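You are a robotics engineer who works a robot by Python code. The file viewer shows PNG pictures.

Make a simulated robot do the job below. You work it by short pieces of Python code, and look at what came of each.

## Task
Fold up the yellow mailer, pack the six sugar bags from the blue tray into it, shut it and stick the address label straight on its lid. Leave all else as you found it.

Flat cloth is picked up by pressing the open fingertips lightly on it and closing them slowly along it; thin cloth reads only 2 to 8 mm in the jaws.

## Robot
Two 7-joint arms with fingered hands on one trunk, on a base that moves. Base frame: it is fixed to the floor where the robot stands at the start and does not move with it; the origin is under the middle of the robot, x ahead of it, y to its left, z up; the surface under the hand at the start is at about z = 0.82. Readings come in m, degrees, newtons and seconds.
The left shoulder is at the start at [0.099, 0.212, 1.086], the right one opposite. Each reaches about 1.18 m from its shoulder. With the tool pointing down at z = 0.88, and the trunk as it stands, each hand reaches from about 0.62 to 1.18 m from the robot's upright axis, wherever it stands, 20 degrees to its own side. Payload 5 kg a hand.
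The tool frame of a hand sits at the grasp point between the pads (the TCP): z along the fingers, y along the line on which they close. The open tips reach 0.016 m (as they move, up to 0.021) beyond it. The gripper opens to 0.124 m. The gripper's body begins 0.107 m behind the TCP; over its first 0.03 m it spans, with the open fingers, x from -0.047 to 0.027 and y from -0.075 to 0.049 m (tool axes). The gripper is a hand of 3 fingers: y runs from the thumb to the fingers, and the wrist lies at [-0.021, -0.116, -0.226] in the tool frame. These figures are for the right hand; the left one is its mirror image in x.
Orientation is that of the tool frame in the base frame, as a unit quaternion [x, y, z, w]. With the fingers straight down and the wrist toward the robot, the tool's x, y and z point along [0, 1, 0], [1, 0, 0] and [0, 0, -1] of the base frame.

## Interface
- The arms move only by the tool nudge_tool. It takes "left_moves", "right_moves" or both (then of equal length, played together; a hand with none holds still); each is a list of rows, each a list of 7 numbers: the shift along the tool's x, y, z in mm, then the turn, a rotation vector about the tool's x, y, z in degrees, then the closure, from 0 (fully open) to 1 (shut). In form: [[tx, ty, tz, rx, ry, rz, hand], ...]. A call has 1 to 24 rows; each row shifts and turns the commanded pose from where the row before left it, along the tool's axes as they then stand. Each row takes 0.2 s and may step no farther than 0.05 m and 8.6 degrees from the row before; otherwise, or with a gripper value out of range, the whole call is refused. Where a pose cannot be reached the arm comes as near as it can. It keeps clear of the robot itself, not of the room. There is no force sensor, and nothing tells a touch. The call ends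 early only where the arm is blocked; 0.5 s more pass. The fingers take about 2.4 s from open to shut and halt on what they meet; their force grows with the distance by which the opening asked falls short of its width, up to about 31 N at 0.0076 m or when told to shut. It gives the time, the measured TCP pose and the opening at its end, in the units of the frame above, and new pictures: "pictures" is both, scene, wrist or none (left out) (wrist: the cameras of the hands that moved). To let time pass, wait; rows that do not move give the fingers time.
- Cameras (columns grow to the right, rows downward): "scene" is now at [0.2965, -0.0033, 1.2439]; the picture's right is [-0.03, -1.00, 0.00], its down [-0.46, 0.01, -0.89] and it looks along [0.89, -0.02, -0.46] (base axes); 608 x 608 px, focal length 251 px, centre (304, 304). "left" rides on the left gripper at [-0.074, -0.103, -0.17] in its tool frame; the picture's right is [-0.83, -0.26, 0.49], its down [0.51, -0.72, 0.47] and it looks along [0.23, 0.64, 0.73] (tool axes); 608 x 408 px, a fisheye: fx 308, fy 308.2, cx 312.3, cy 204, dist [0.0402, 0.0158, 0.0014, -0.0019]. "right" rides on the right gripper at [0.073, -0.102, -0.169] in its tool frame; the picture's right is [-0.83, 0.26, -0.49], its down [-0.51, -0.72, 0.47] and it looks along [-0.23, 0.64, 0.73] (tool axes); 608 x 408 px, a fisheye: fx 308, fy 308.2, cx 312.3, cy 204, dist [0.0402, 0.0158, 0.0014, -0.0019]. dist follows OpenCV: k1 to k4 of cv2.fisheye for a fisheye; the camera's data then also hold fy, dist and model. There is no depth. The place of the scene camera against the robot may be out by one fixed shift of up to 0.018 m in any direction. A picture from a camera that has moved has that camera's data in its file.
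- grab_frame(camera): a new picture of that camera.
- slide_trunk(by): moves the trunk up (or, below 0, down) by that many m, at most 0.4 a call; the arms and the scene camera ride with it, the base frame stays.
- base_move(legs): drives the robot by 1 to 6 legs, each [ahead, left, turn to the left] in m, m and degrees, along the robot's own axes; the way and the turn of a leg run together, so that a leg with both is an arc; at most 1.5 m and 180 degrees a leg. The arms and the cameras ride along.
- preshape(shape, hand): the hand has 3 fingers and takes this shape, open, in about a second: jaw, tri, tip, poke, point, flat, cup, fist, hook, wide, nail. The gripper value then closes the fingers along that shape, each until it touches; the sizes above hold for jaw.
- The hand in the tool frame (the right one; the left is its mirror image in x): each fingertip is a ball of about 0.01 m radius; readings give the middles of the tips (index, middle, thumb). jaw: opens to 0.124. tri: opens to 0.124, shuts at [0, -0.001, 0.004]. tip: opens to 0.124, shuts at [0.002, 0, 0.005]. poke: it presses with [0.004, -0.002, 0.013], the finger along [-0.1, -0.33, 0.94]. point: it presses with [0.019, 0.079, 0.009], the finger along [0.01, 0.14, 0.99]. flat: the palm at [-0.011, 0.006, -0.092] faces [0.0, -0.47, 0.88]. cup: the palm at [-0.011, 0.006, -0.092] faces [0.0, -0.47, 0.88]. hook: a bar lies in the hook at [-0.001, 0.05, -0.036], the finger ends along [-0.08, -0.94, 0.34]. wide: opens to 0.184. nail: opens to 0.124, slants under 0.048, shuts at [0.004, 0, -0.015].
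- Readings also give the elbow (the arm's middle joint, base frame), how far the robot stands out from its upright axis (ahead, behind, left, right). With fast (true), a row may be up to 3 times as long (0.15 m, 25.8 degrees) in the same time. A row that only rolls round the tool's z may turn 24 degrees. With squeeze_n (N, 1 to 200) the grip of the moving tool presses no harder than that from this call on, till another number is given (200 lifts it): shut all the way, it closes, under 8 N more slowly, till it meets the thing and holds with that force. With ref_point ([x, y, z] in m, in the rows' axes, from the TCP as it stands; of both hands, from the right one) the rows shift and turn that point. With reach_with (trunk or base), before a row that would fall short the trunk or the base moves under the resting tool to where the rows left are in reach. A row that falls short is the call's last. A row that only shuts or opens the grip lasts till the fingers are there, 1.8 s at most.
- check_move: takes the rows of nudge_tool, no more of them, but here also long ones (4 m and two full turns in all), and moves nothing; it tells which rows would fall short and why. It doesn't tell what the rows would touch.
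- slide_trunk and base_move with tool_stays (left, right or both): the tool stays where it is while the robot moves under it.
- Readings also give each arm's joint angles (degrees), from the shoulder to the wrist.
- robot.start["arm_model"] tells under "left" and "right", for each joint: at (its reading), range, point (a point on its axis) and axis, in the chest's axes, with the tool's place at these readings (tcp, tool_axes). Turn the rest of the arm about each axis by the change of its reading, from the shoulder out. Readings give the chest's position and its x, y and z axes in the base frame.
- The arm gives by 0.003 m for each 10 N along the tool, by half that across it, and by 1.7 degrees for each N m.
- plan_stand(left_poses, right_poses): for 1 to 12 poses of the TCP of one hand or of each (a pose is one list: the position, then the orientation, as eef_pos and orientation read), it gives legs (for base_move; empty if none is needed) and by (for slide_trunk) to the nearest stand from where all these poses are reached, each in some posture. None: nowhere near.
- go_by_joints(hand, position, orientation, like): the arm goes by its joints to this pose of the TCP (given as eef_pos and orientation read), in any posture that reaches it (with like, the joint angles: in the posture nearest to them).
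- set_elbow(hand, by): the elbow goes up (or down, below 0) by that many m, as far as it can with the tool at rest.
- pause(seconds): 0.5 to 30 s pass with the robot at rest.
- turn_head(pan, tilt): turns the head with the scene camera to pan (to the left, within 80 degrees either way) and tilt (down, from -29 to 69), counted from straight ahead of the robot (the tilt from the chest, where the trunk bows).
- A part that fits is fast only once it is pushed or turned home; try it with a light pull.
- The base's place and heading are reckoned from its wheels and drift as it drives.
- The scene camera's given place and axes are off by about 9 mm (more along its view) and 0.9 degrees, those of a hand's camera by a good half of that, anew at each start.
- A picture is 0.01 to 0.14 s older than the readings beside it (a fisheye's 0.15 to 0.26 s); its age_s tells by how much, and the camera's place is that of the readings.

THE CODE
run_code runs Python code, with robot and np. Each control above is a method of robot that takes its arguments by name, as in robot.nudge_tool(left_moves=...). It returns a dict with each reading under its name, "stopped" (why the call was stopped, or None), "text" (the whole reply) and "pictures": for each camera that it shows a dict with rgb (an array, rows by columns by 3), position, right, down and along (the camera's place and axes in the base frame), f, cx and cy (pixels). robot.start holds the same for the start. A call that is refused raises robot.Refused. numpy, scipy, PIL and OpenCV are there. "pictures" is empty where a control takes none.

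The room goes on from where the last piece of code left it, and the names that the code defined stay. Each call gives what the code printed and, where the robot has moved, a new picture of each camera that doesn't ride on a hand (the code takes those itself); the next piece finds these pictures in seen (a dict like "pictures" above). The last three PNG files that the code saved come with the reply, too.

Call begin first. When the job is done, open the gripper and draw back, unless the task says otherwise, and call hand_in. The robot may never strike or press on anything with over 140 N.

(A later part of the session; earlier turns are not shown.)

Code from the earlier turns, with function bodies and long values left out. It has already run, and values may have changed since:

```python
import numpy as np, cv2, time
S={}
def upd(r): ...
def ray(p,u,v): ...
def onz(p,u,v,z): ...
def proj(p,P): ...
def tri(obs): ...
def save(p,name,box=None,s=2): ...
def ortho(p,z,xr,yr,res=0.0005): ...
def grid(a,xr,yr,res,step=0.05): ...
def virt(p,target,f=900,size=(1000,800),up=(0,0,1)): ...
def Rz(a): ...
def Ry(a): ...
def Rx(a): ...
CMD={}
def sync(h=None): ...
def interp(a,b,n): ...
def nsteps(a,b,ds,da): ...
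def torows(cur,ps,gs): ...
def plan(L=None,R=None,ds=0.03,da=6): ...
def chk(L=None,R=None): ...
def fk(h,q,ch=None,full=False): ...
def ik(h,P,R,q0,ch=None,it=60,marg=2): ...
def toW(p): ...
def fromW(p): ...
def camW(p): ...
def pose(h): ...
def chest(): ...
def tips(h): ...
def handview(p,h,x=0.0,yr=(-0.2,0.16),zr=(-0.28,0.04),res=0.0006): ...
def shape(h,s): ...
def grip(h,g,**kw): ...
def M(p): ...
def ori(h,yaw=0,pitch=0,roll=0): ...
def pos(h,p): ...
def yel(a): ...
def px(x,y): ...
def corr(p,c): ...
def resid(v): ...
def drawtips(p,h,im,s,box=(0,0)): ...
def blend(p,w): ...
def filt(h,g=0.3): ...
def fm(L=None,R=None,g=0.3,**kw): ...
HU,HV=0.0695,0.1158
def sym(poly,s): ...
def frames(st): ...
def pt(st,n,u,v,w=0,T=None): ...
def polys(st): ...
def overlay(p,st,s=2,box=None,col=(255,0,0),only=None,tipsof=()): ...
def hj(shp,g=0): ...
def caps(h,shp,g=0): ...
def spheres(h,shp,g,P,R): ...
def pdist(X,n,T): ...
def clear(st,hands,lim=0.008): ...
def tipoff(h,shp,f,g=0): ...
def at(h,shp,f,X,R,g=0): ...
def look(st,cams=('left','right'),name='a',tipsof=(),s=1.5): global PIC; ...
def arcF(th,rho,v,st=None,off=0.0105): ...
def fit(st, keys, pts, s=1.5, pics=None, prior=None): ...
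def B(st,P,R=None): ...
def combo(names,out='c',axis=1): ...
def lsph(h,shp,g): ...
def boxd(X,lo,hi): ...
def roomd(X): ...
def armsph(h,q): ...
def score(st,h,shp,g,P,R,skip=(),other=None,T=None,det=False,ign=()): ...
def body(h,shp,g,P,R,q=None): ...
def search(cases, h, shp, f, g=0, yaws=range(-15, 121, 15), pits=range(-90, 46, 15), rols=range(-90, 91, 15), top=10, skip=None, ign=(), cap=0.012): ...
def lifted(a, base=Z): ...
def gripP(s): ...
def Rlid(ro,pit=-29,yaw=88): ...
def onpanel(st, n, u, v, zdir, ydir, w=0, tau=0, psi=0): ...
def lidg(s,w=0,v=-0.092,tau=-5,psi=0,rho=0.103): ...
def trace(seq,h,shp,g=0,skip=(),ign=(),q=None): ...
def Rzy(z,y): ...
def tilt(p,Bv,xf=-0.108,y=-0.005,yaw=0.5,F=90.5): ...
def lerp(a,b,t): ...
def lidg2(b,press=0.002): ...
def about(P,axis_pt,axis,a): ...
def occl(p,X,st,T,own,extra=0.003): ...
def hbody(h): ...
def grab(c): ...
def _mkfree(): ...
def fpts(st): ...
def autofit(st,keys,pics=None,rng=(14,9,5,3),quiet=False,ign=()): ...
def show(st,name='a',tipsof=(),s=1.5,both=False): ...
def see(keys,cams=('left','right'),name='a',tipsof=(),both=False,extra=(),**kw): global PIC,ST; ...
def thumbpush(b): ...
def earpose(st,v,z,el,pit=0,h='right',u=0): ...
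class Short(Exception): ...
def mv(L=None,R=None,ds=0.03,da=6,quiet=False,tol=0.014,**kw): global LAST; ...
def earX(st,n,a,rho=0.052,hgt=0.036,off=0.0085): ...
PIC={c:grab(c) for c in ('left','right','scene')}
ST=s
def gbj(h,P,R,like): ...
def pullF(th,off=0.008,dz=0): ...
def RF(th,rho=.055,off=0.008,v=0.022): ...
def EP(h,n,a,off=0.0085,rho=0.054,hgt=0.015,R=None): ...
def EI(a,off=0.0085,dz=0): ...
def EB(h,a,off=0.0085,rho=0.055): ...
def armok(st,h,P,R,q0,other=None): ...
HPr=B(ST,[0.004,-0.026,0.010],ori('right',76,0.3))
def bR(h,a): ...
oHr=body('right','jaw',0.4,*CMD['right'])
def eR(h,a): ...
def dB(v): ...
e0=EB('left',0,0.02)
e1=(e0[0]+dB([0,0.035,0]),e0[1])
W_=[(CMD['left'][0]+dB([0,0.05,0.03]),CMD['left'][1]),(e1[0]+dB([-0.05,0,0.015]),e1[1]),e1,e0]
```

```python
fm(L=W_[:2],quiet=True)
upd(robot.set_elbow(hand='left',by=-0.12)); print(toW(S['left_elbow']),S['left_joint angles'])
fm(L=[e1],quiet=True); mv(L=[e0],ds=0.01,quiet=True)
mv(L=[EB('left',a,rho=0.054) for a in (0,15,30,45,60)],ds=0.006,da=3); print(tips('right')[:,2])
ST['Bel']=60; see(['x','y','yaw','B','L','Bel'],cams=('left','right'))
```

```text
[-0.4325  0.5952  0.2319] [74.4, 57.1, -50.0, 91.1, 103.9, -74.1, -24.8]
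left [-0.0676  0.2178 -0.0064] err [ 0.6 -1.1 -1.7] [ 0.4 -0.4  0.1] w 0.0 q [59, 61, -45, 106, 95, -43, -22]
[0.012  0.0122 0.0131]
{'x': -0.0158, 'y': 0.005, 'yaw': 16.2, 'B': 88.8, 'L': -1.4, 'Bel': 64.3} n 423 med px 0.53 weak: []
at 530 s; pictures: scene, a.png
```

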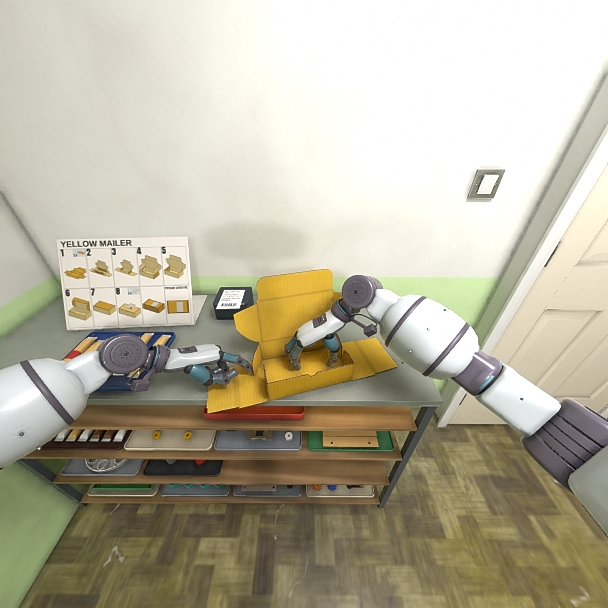

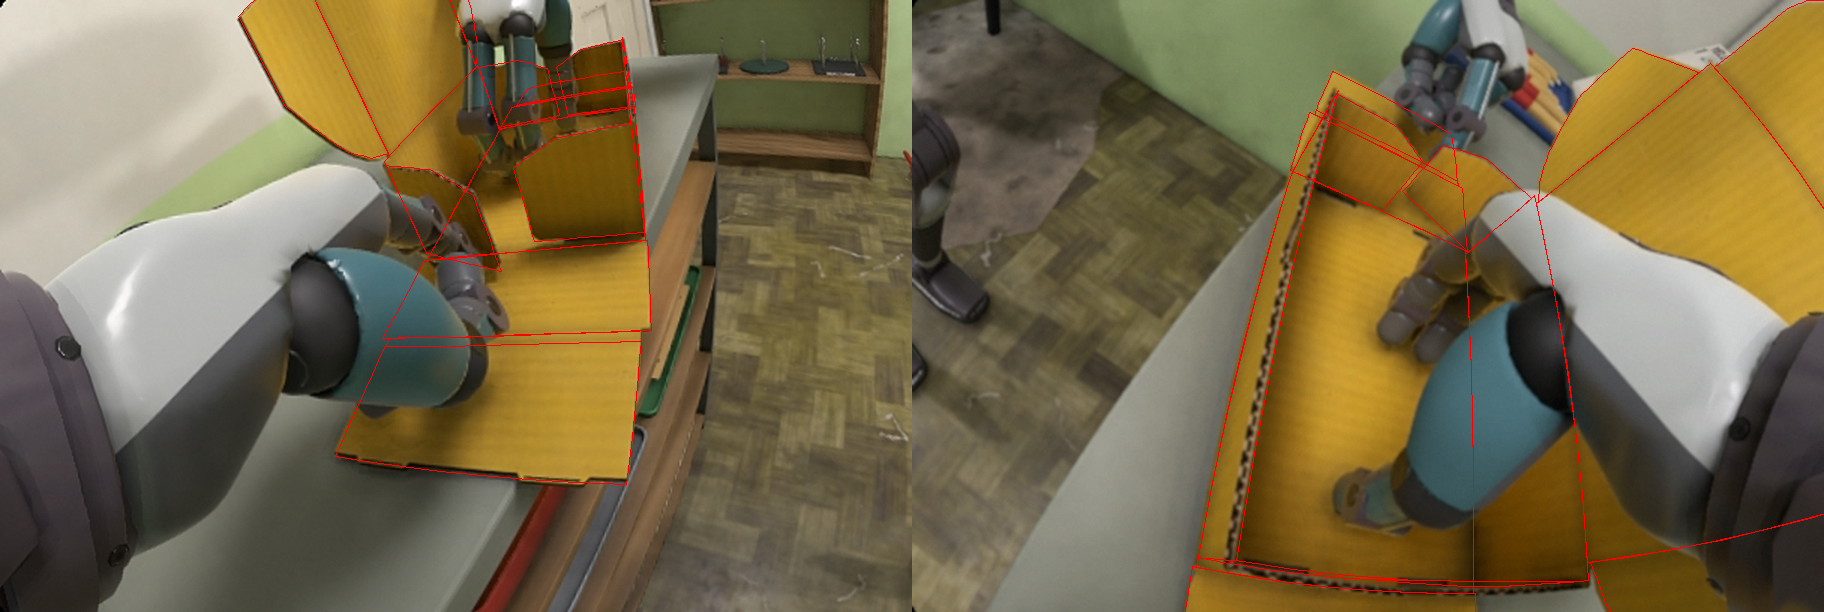

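```python
ST['B']=88.5
mv(L=[EB('left',a,rho=0.053) for a in (75,90,102,112,120,125)],ds=0.006,da=3,quiet=True); upd(robot.pause(seconds=0.5))
mv(L=[EB('left',a,rho=0.053) for a in (115,100,88)]+[EB('left',80,0.03)],ds=0.008,da=4,quiet=True)
fm(L=[(CMD['left'][0]+dB([0,0.04,0.06]),None)])
ST['Bel']=88; see(['x','y','yaw','B','L','F','Fel','Bel'],cams=('left','right'))
HPr2=B(ST,[0.002,-0.046,0.010],ori('right',78,0.3)); oHr=body('right','jaw',0.62,*HPr2)
print(clear(dict(ST,Ol=90,Rl=100),{'right':('jaw',0.62,*HPr2)},0.02))
def SW(h,O,R_,u,pit,yaw=78,off=0.009,rho=0.05):
    n=h[0]; s=dict(ST); s['O'+n]=O; s['R'+n]=R_; sv=1 if n=='l' else -1
    return s,at(h,'flat','m',pt(s,'I'+n,u,sv*(0.1934+rho),-off),Rz(ST['yaw'])*ori(h,yaw,pit))
SCH=[(0,0,-0.048,-38,72,0.013),(10,0,-0.046,-38,72),(22,0,-0.03,-36,75),(40,0,-0.005,-32,80),(65,0,0.005,-27,85),(90,0,0.005,-22,88),(90,30,0.005,-12,88),(90,60,0.005,0,88),(90,90,0.005,10,88),(88,112,0.005,20,88)]
trace([(str(a[:2]),*SW('left',*a),oHr) for a in SCH],'left','flat',skip=('m3',))
print(pt(ST,'Il',-0.048,0.2434))
```

```text
left [-0.0848  0.2594  0.0541] err [ 1.6 -0.5  1.2] [-0.1 -0.1 -0.1] w 0.0001 q [56, 72, -41, 115, 91, -35, -18]
{'x': -0.0149, 'y': 0.0037, 'yaw': 16.3, 'B': 87.4, 'L': -2.7, 'F': 89.4, 'Fel': 91.5, 'Bel': 90.0} n 500 med px 0.67 weak: []
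['r.i3-base -7', 'r.t1-Fer 3', 'r.t1-Ber 8', 'r.i3-table -5']
(0, 0) 0 m2-Il arm 140  [ 10.  57. -10. 106. 137. -34. -98.]
(10, 0) -0 m2-Il arm 139  [  9.  59.  -9. 109. 138. -32. -95.]
(22, 0) 1 i3-Il arm 117  [ 14.  64. -12. 109. 137. -34. -91.]
(40, 0) 3 i3-Il arm 105  [ 28.  68. -21. 107. 133. -38. -82.]
(65, 0) 7 i3-Il arm 126  [ 45.  69. -31. 108. 124. -43. -68.]
(90, 0) 10 i3-Il arm 156  [ 58.  65. -39. 109. 112. -48. -55.]
(90, 30) 10 i3-Il arm 196  [ 68.  63. -46. 112.  99. -55. -40.]
(90, 60) 9 i3-Il arm 168  [ 78.  58. -52. 112.  89. -66. -28.]
(90, 90) 6 i3-Il arm 146  [ 83.  54. -56. 111.  83. -76. -21.]
(88, 112) 5 i3-Il arm 122  [ 88.  50. -60. 110.  79. -86. -17.]
[-0.1293  0.2238  0.001 ]
at 539 s; pictures: scene, a.png
```

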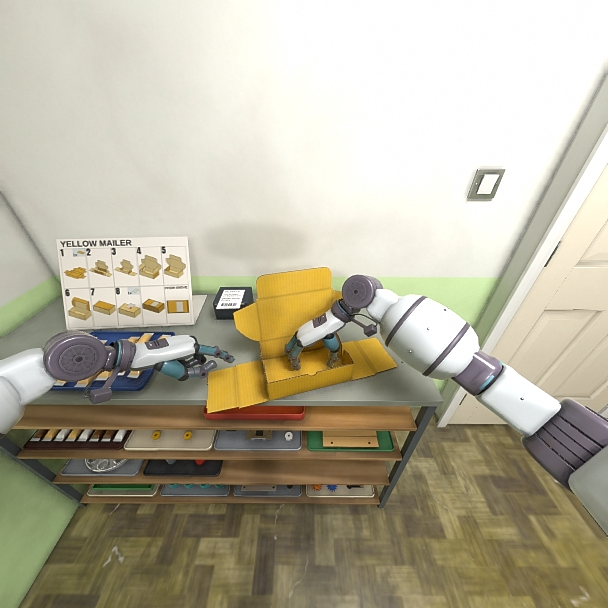

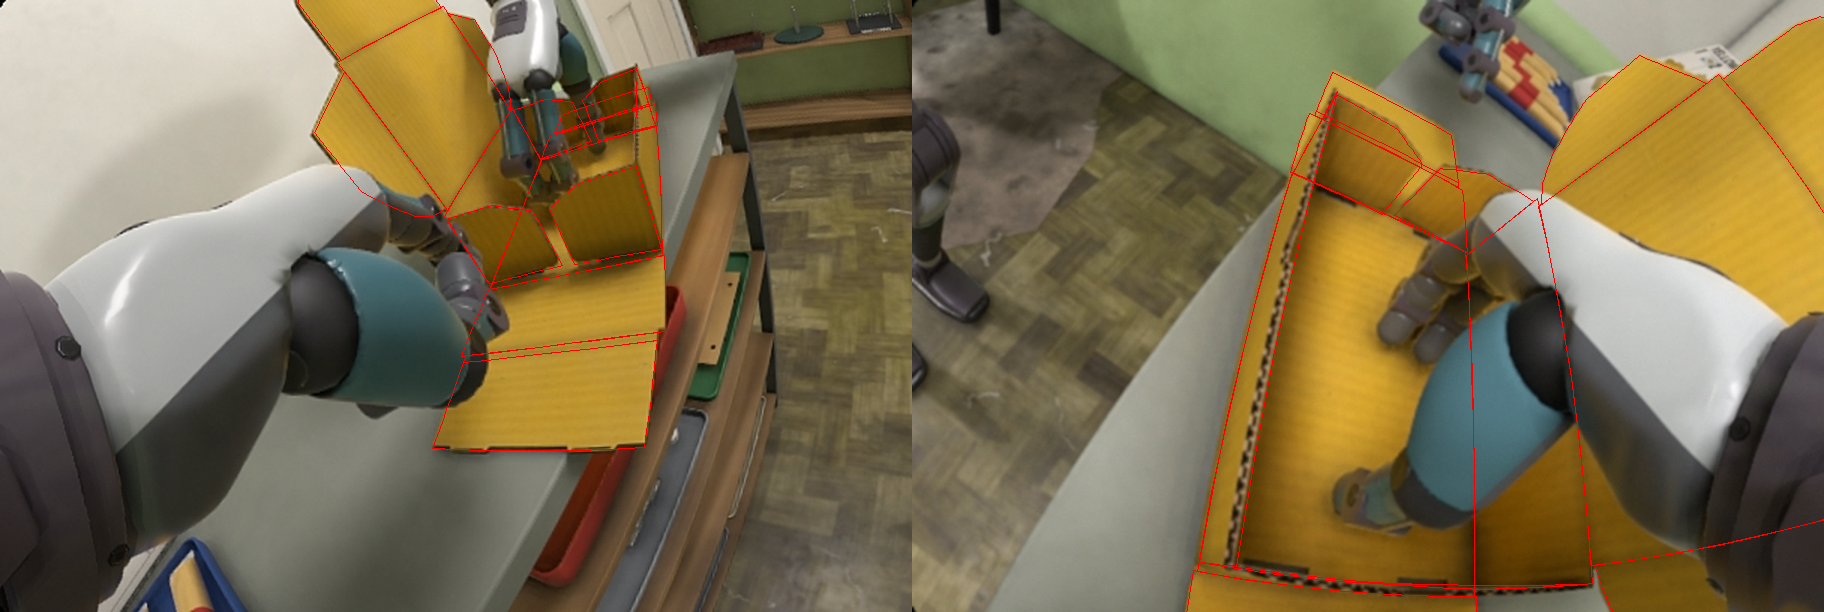

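```python
print([onz(PIC['left'],u/1.5-.5,v/1.5-.5,0)[:2] for u,v in ((565,456),(500,558),(688,125))])
HPr2=B(ST,[0.002,-0.041,0.011],ori('right',78,0.5))
mv(R=[(CMD['right'][0]+[0,0,0.016],None)],quiet=True); grip('right',0.62)
fm(R=[(HPr2[0]+[0,0,0.015],HPr2[1])]); mv(R=[HPr2],ds=0.005); print(tips('right')[:,2])
oHr=body('right','jaw',0.62,*HPr2)
fm(L=[(CMD['left'][0]+[-0.02,0.06,0.06],None)],quiet=True); shape('left','flat')
s0=SW('left',*SCH[0])[1]
W_=[(s0[0]+[-0.035,0.045,0.09],s0[1]),(s0[0]+[-0.035,0.045,-0.003],s0[1]),(s0[0]+[-0.001,0,-0.002],s0[1])]
trace([('p',ST,w,oHr) for w in W_],'left','flat')
fm(L=W_[:2]); fm(L=W_[2:],ds=0.01)
see(['x','y','yaw'],cams=('scene','right'),tipsof=('left',))
```

```text
[array([-0.1108,  0.2524]), array([-0.1068,  0.3131]), array([-0.0867, -0.1201])]
right [-0.0015 -0.0351  0.0269] err [0.  0.  0.9] [ 0.3 -0.2  0.2] w 0.0457 q [82, 30, -54, 88, 86, -79, -50]
right [-0.0008 -0.0357  0.0167] err [ 0.7 -0.6  5.7] [ 0.7 -0.2  0.1] w 0.0459 q [81, 29, -54, 87, 85, -78, -51]
[0.0118 0.0115 0.0138]
p 74 m3-Il arm 191  [ -12.   73.    7.  115.  162.  -30. -111.]
p 27 m3-Il arm 175  [   2.   66.  -11.  105.  159.  -34. -116.]
p 2 m2-Il arm 141  [  14.   65.  -21.  106.  155.  -29. -112.]
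left [-0.2258  0.3326 -0.1128] err [ 0.3 -0.3  1.1] [ 0.1 -0.  -0.1] w 0.1191 q [3, 39, 12, 105, 116, -54, -86]
left [-0.1911  0.2887 -0.1138] err [ 1.   0.8 -0.9] [ 0.2 -0.1 -0.1] w 0.1191 q [9, 39, 6, 106, 111, -50, -82]
{'x': -0.0154, 'y': 0.0028, 'yaw': 16.2} n 607 med px 0.50 weak: []
at 551 s; pictures: scene, a.png
```

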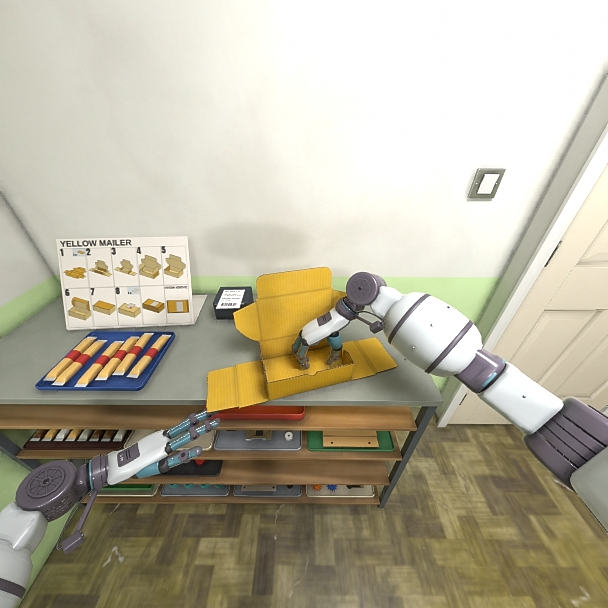

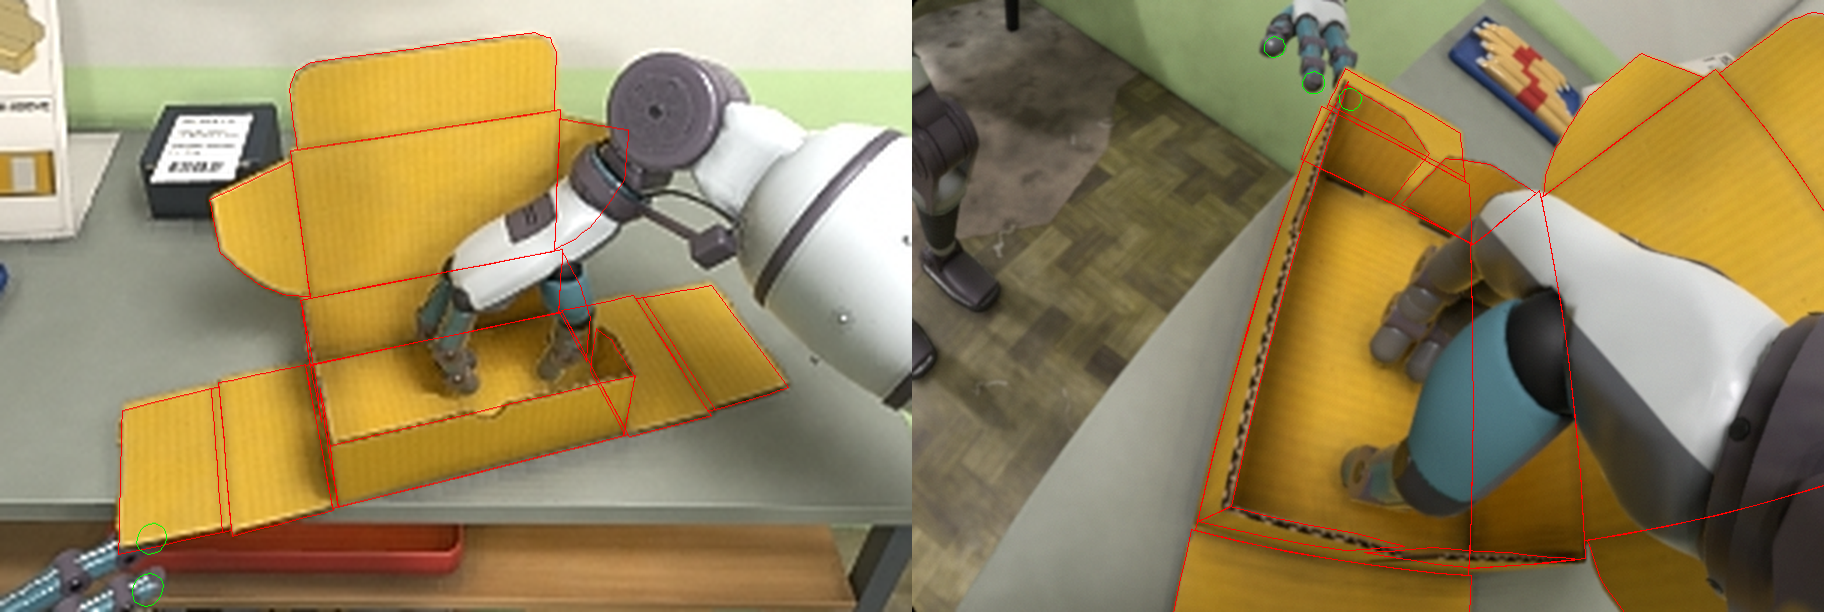

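```python
mv(L=[SW('left',*a)[1] for a in SCH[1:5]],ds=0.008,da=3)
ST.update(Ol=62,Rl=5); see(['x','y','yaw','Ol','Rl'],cams=('left','right'))
mv(L=[SW('left',78,0,0.005,-25,87)[1],SW('left',90,4,0.005,-22,88)[1]],ds=0.008,da=3); print(tips('right')[:,2])
ST.update(Ol=87,Rl=8); see(['x','y','yaw','Ol','Rl','F','B','L'],cams=('left','right'),name='b'); combo('ab',axis=0)
```

```text
left [-0.1126  0.268   0.0301] err [-0.5  0.5 -2.3] [-0.1  0.3  0.1] w 0.1191 q [34, 53, -8, 108, 106, -60, -59]
{'x': -0.015, 'y': 0.0024, 'yaw': 16.2, 'Ol': 62.8, 'Rl': 11.4} n 378 med px 0.96 weak: ['Rl']
left [-0.0927  0.2232  0.0583] err [0.3 1.8 0.1] [-0.3 -0.3  0.2] w 0.1191 q [45, 52, -16, 109, 99, -63, -50]
[0.0116 0.0112 0.0126]
{'x': -0.0157, 'y': 0.0026, 'yaw': 16.2, 'Ol': 87.9, 'Rl': 13.7, 'F': 89.6, 'B': 89.2, 'L': -5.7} n 402 med px 0.56 weak: []
at 559 s; pictures: scene, c.png
```

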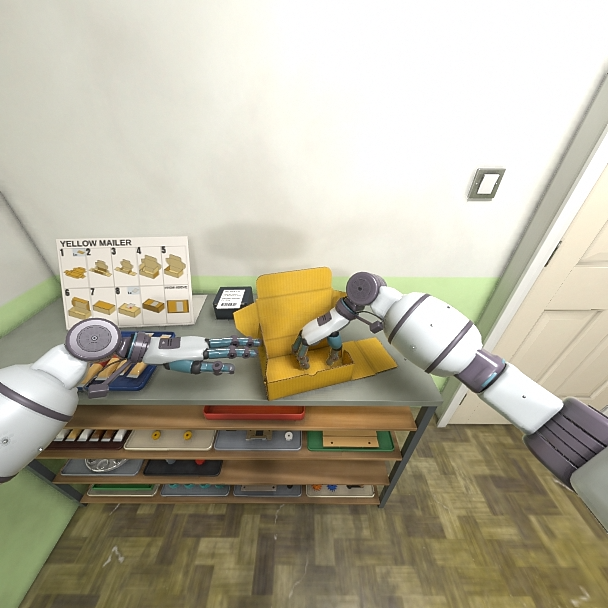

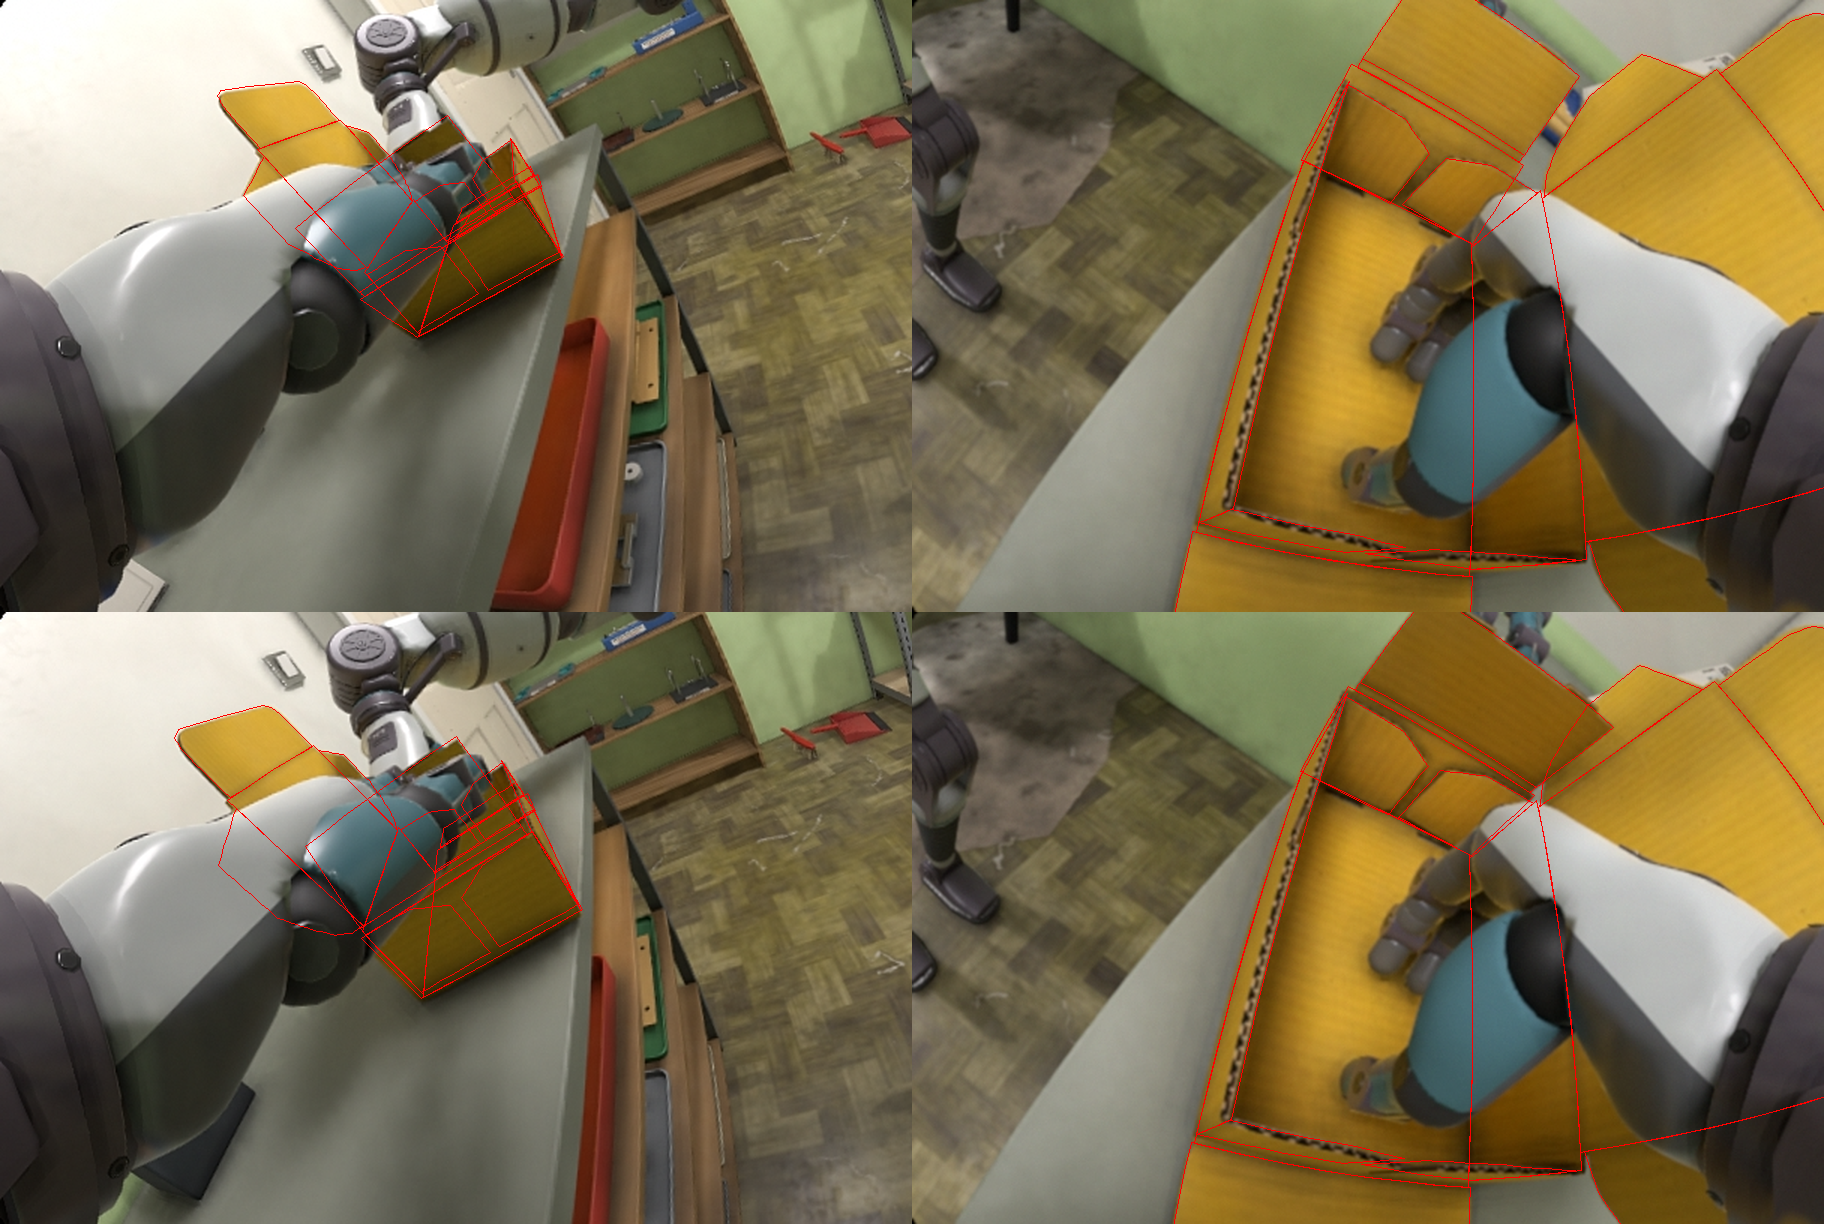

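```python
ST.update(B=88,L=-3)
mv(L=[SW('left',90,r_,0.005,p_,88)[1] for r_,p_ in ((15,-17),(30,-12),(45,-6),(60,0),(75,5))],ds=0.006,da=3); print(tips('right')[:,2])
ST.update(Ol=89,Rl=80); see(['x','y','yaw','Ol','Rl'],cams=('left','right'))
mv(L=[SW('left',90,r_,0.005,p_,88)[1] for r_,p_ in ((90,10),(100,15),(110,20))],ds=0.006,da=3); print(tips('right')[:,2])
ST.update(Ol=87,Rl=115); see(['x','y','yaw','Ol','Rl'],cams=('left','right'),name='b'); combo('ab',axis=0)
```

```text
left [-0.0847  0.1876  0.0873] err [-0.1 -0.1  1. ] [-0.4 -0.3 -0. ] w 0.1191 q [68, 48, -35, 112, 79, -83, -26]
[0.0102 0.0109 0.0124]
{'x': -0.0154, 'y': 0.0023, 'yaw': 16.0, 'Ol': 91.1, 'Rl': 72.9} n 415 med px 0.54 weak: []
left [-0.0798  0.1808  0.0894] err [ 2.  -0.3  0.3] [-0.6  0.   0.1] w 0.1191 q [76, 43, -43, 109, 72, -96, -20]
[0.0108 0.0113 0.0127]
{'x': -0.0151, 'y': 0.0024, 'yaw': 16.2, 'Ol': 88.9, 'Rl': 110.0} n 309 med px 0.51 weak: []
at 563 s; pictures: scene, c.png
```

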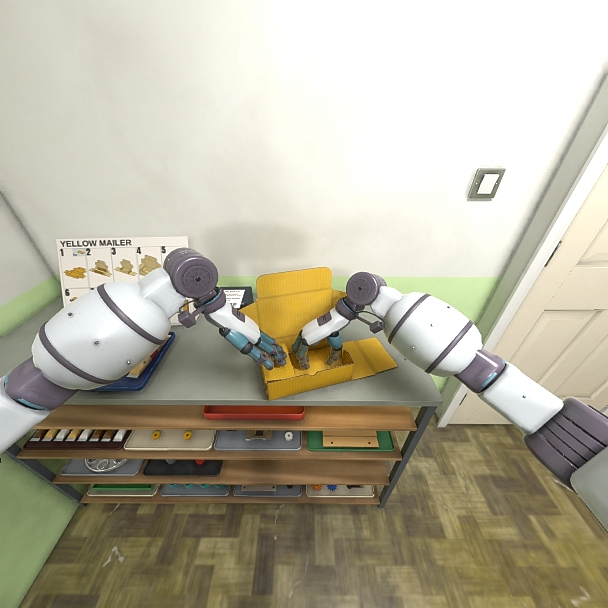

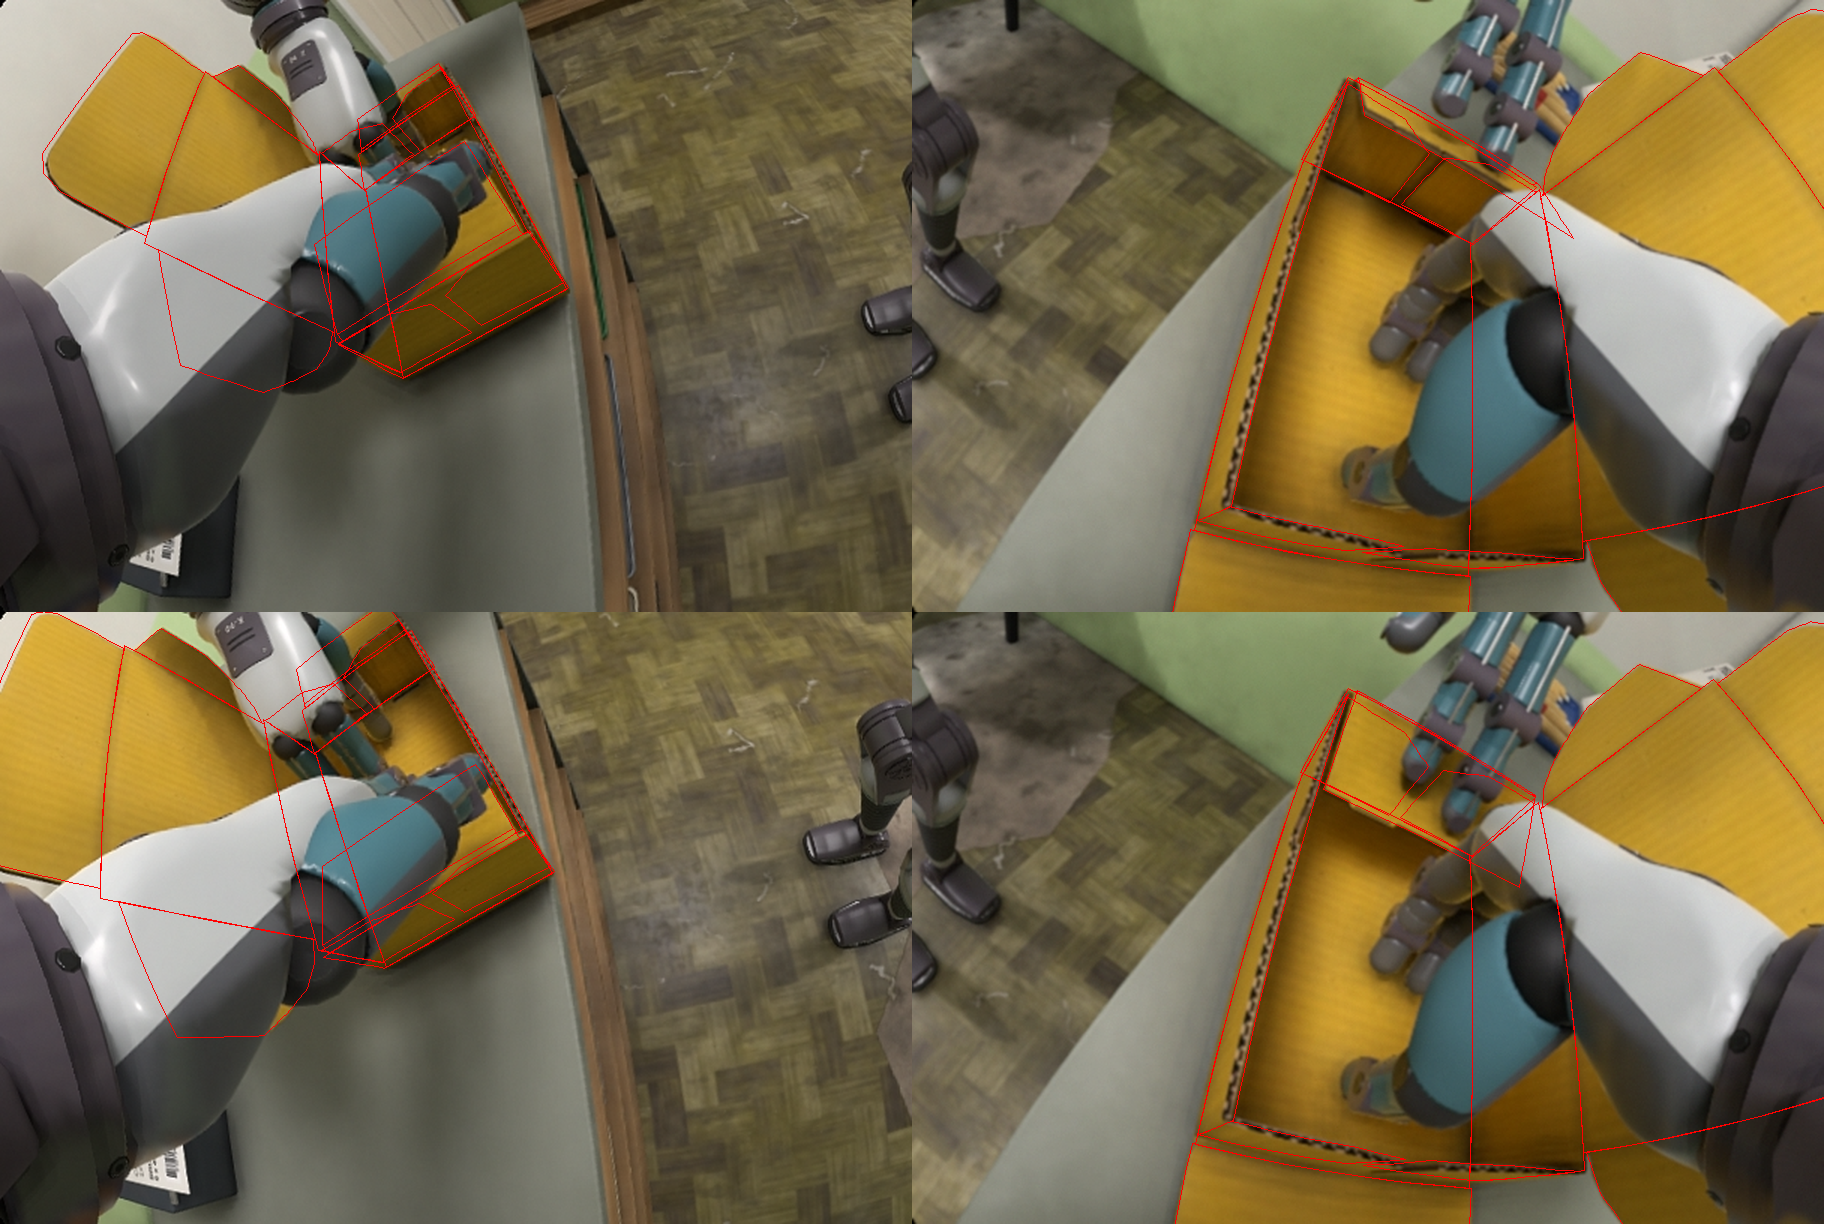

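```python
trace([(str(r_),*SW('left',89,r_,0.005,p_,88),oHr) for r_,p_ in ((120,24),(128,28))],'left','flat',skip=('m3','i3'))
mv(L=[SW('left',89,r_,0.005,p_,88)[1] for r_,p_ in ((120,24),(128,28))],ds=0.005,da=3); upd(robot.pause(seconds=0.5))
ST.update(Ol=86,Rl=128); see(['x','y','yaw','Ol','Rl'],cams=('left','right'))
mv(L=[SW('left',O_,r_,0.005,p_,88)[1] for O_,r_,p_ in ((86,112,22),(80,95,14),(72,78,5),(62,62,-5))]+[SW('left',58,52,0.005,-8,88,0.025)[1]],ds=0.008,da=4)
ST.update(Ol=62,Rl=72); see(['Ol','Rl'],cams=('left','right'),name='b',extra=('scene',)); combo('ab',axis=0)
```

```text
120 10 m2-Il arm 107  [  78.   41.  -46.  109.   71. -100.  -19.]
128 9 m2-Il arm 96  [  80.   40.  -48.  108.   69. -103.  -18.]
left [-0.0817  0.1838  0.0925] err [0.7 1.5 0.5] [-0.6 -0.1 -0.1] w 0.1191 q [82, 42, -50, 108, 71, -101, -18]
{'x': -0.0157, 'y': 0.003, 'yaw': 16.1, 'Ol': 89.8, 'Rl': 152.3} n 248 med px 0.51 weak: ['Rl']
left [-0.1085  0.2744  0.0808] err [ 0.2  1.2 -0.6] [ 0.1  0.1 -0.1] w 0.1191 q [53, 61, -24, 112, 96, -68, -42]
{'Ol': 68.4, 'Rl': 76.1} n 710 med px 0.50 weak: []
at 568 s; pictures: scene, c.png
```

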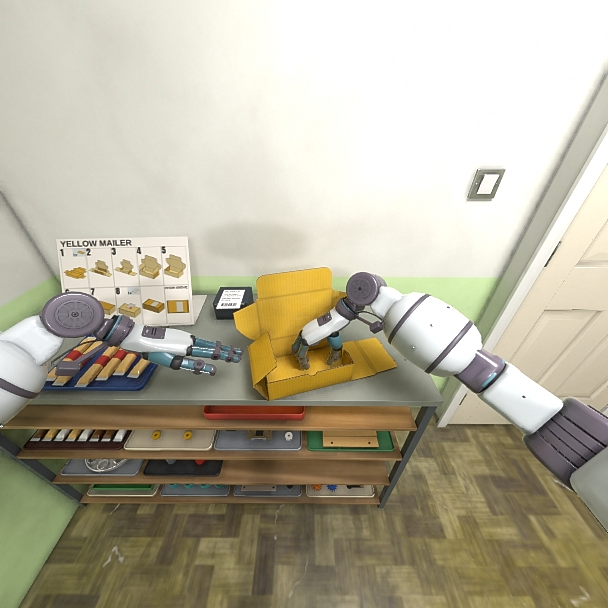

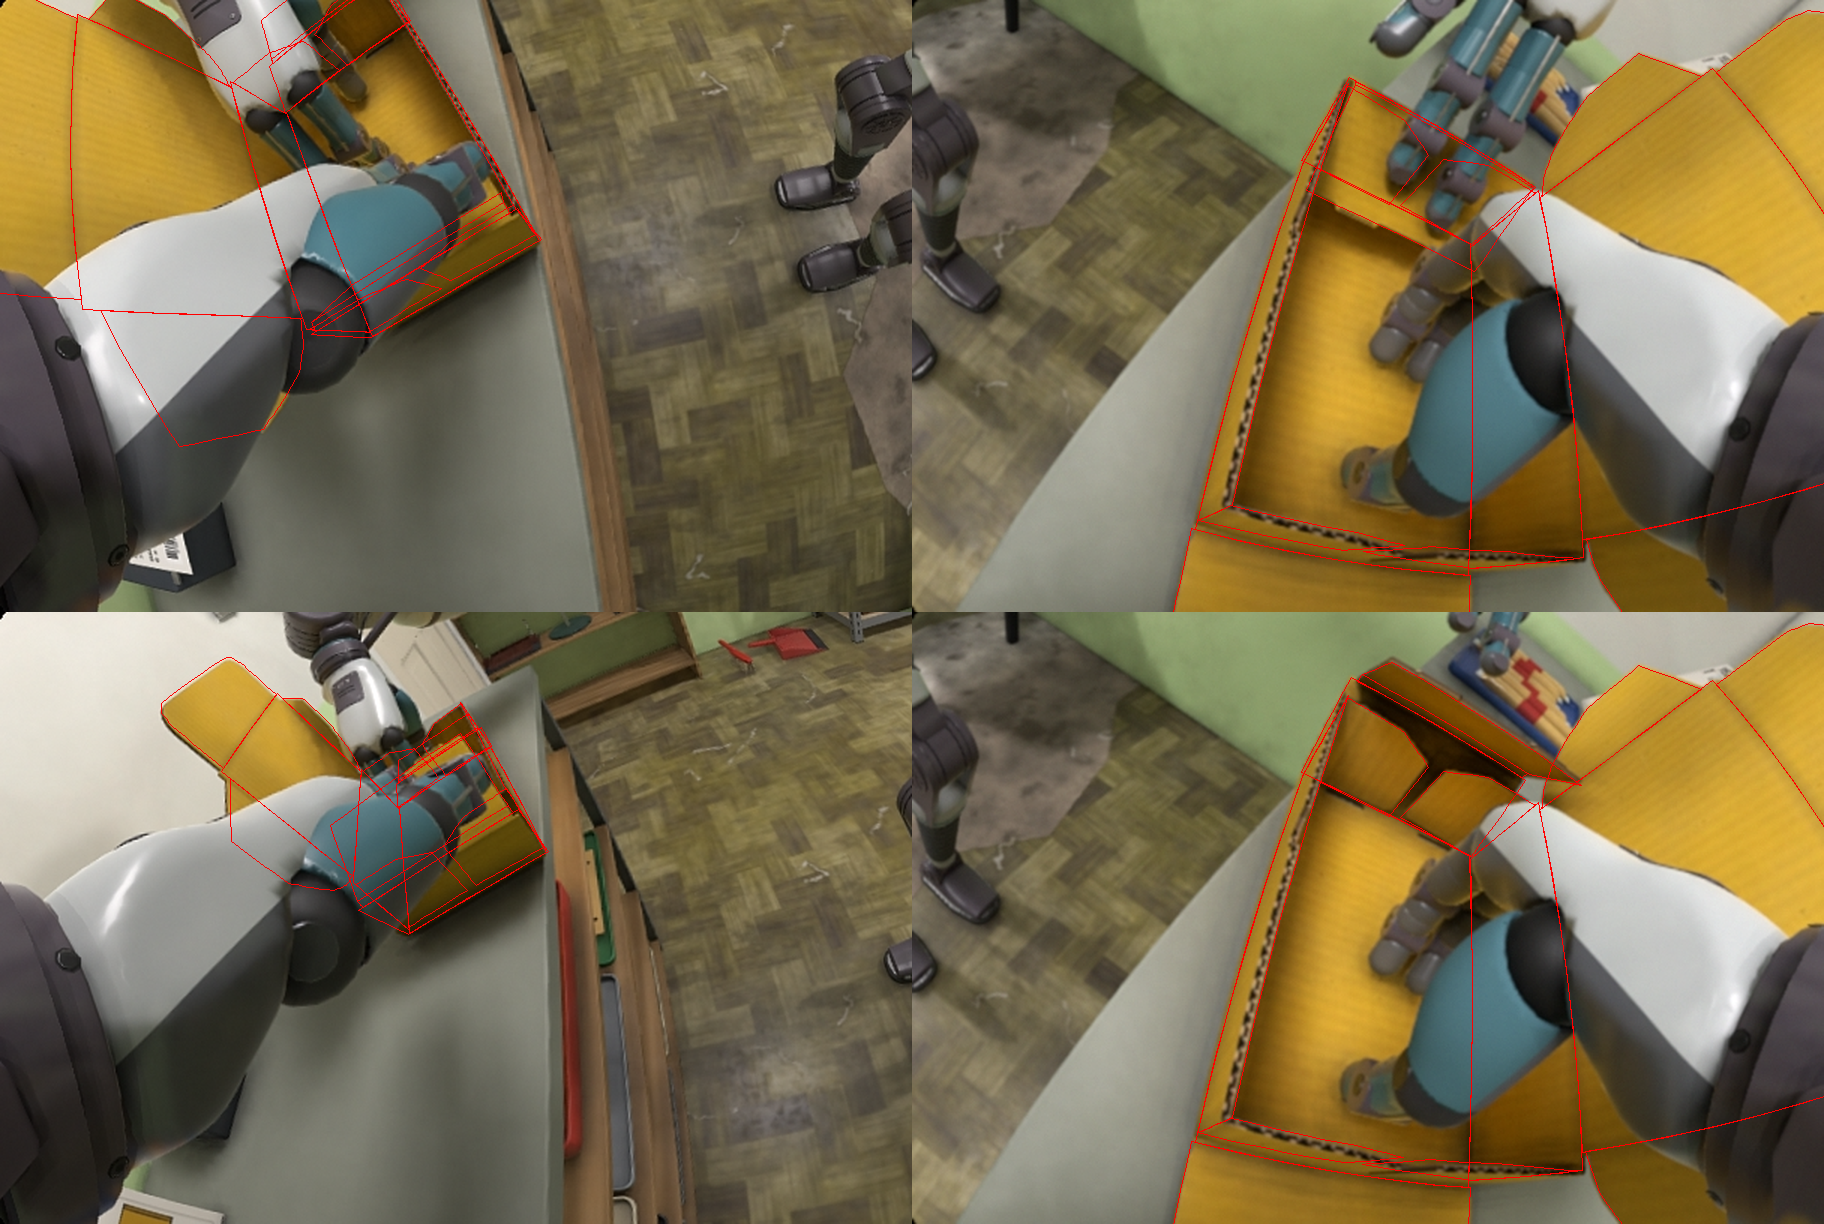

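```python
def rollpose(h,O,R_,rho,t,off=0.0,u=0.0,yaw=88):
    n=h[0]; sv=1 if n=='l' else -1; s=dict(ST); s['O'+n]=O; s['R'+n]=R_
    s0=dict(s,x=0,y=0,yaw=0)
    Fg=pt(s0,'I'+n,u,sv*(0.1934+rho),-0.0095-off); Th=pt(s0,'O'+n,u,sv*(HV+t),-0.0108-off)
    d=Fg-Th; D=np.linalg.norm(d); g=1-(D-0.0215)/0.1236
    pit=np.degrees(np.arctan2(-d[2],abs(d[1])))-np.degrees(0.0015/D)
    R=ori(h,yaw,pit); P=(Fg+Th)/2-R.apply([0,-0.0005,0.0045])
    P,R=B(ST,P,R); return s,(P,R),float(np.clip(g,0,1)),pit
RS=[(68,76,.045,.052,0.012),(68,76,.045,.052),(79,84,.045,.052),(90,95,.045,.052),(90,112,.045,.05),(90,128,.046,.047),(90,143,.046,.042),(90,156,.046,.036),(90,168,.046,.031),(90,180,.046,.028)]
oHr=body('right','jaw',0.62,*CMD['right']); q=None
for a in RS:
    s,P,g,pit=rollpose('left',*a); q=trace([('%s g%.2f pit%.0f'%(a[:2],g,pit),s,P,oHr)],'left','jaw',g,skip=('i3','m3','t3'),q=q)
```

```text
(68, 76) g0.48 pit-64 16 wrist-room arm 10  [ 38.  32.  -9.  98. 129. -58. -82.]
(68, 76) g0.60 pit-62 13 i2-Il arm 17  [ 39.  33. -11.  98. 127. -56. -81.]
(79, 84) g0.61 pit-45 13 i2-Il arm 86  [ 47.  42. -22. 103. 114. -50. -65.]
(90, 95) g0.63 pit-27 13 i2-Il arm 107  [ 61.  47. -37. 107.  96. -51. -43.]
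(90, 112) g0.66 pit-17 12 i2-Il arm 92  [ 67.  47. -43. 107.  88. -57. -34.]
(90, 128) g0.70 pit-7 11 i2-Il arm 81  [ 73.  46. -47. 106.  82. -64. -28.]
(90, 143) g0.75 pit-2 9 i2-Il arm 75  [ 75.  45. -50. 106.  79. -68. -25.]
(90, 156) g0.81 pit0 7 i2-Il arm 71  [ 76.  44. -51. 105.  78. -69. -24.]
(90, 168) g0.88 pit1 4 i2-Il arm 68  [ 75.  44. -51. 105.  78. -70. -24.]
(90, 180) g0.96 pit3 1 i2-Il arm 67  [ 76.  44. -52. 105.  77. -71. -24.]
at 568 s; pictures: none, as the robot has not moved
```

```python
def leadpose(h,O,R_,rho,off,pit,g,u=0.0,yaw=88):
    n=h[0]; sv=1 if n=='l' else -1; s=dict(ST); s['O'+n]=O; s['R'+n]=R_
    R=Rz(ST['yaw'])*ori(h,yaw,pit); X=pt(s,'I'+n,u,sv*(0.1934+rho),-0.0095-off); D=0.0215+0.1236*(1-g)
    return s,(X-R.apply([0,D/2-0.0005,0.005]),R),g
LD=[(68,76,.045,0.03,-34,0.52),(68,76,.045,0.002,-34,0.52),(79,84,.045,0,-32,0.55)]
for a in LD:
    s,P,g=leadpose('left',*a); trace([(str(a[:2]),s,P,oHr)],'left','jaw',g,skip=('i3','m3','t3'))
fm(L=[(CMD['left'][0]+[-0.02,0.03,0.07],None)],quiet=True); shape('left','jaw'); grip('left',0.52)
s,P,g=leadpose('left',*LD[0]); fm(L=[(P[0]+[0,0.02,0.03],P[1]),P])
mv(L=[(*leadpose('left',*a)[1],a[-1]) for a in LD[1:]],ds=0.005,da=3,squeeze_n=30)
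for a in RS[3:7]:
    s,P,g,pit=rollpose('left',*a); mv(L=[(*P,g)],ds=0.004,da=2.5,quiet=True); print(a[:2],g,S['left_width'],(pose('left')[0]-CMD['left'][0])*1000)
ST.update(Ol=90,Rl=143); see([],cams=('left','right'),tipsof=('left',),both=True)
```

```text
(68, 76) 43 i2-Il arm 151  [ 50.  48. -20. 108. 106. -56. -51.]
(68, 76) 15 i2-Il arm 133  [ 50.  46. -21. 107. 104. -55. -52.]
(79, 84) 13 i2-Il arm 124  [ 52.  44. -24. 107.  99. -56. -49.]
left [-0.0621  0.1602  0.1123] err [ 0.1  0.5 -1.1] [-0.4 -0.  -0.1] w 0.06 q [50, 48, -19, 108, 106, -56, -51]
left [-0.0498  0.1176  0.0834] err [ 0.5 -1.   0.7] [-0.1 -0.2  0.1] w 0.0554 q [53, 45, -25, 107, 99, -54, -48]
(90, 95) 0.6259782465590413 0.0474 [-0.2674  0.6178 -0.8781]
(90, 112) 0.6591690859268353 0.0414 [0.3383 1.2118 1.4797]
(90, 128) 0.6968176068605993 0.0392 [0.9153 1.322  1.7876]
(90, 143) 0.7521017332826246 0.0294 [-1.0842  2.2859  3.0806]
at 585 s; pictures: scene, a.png
```

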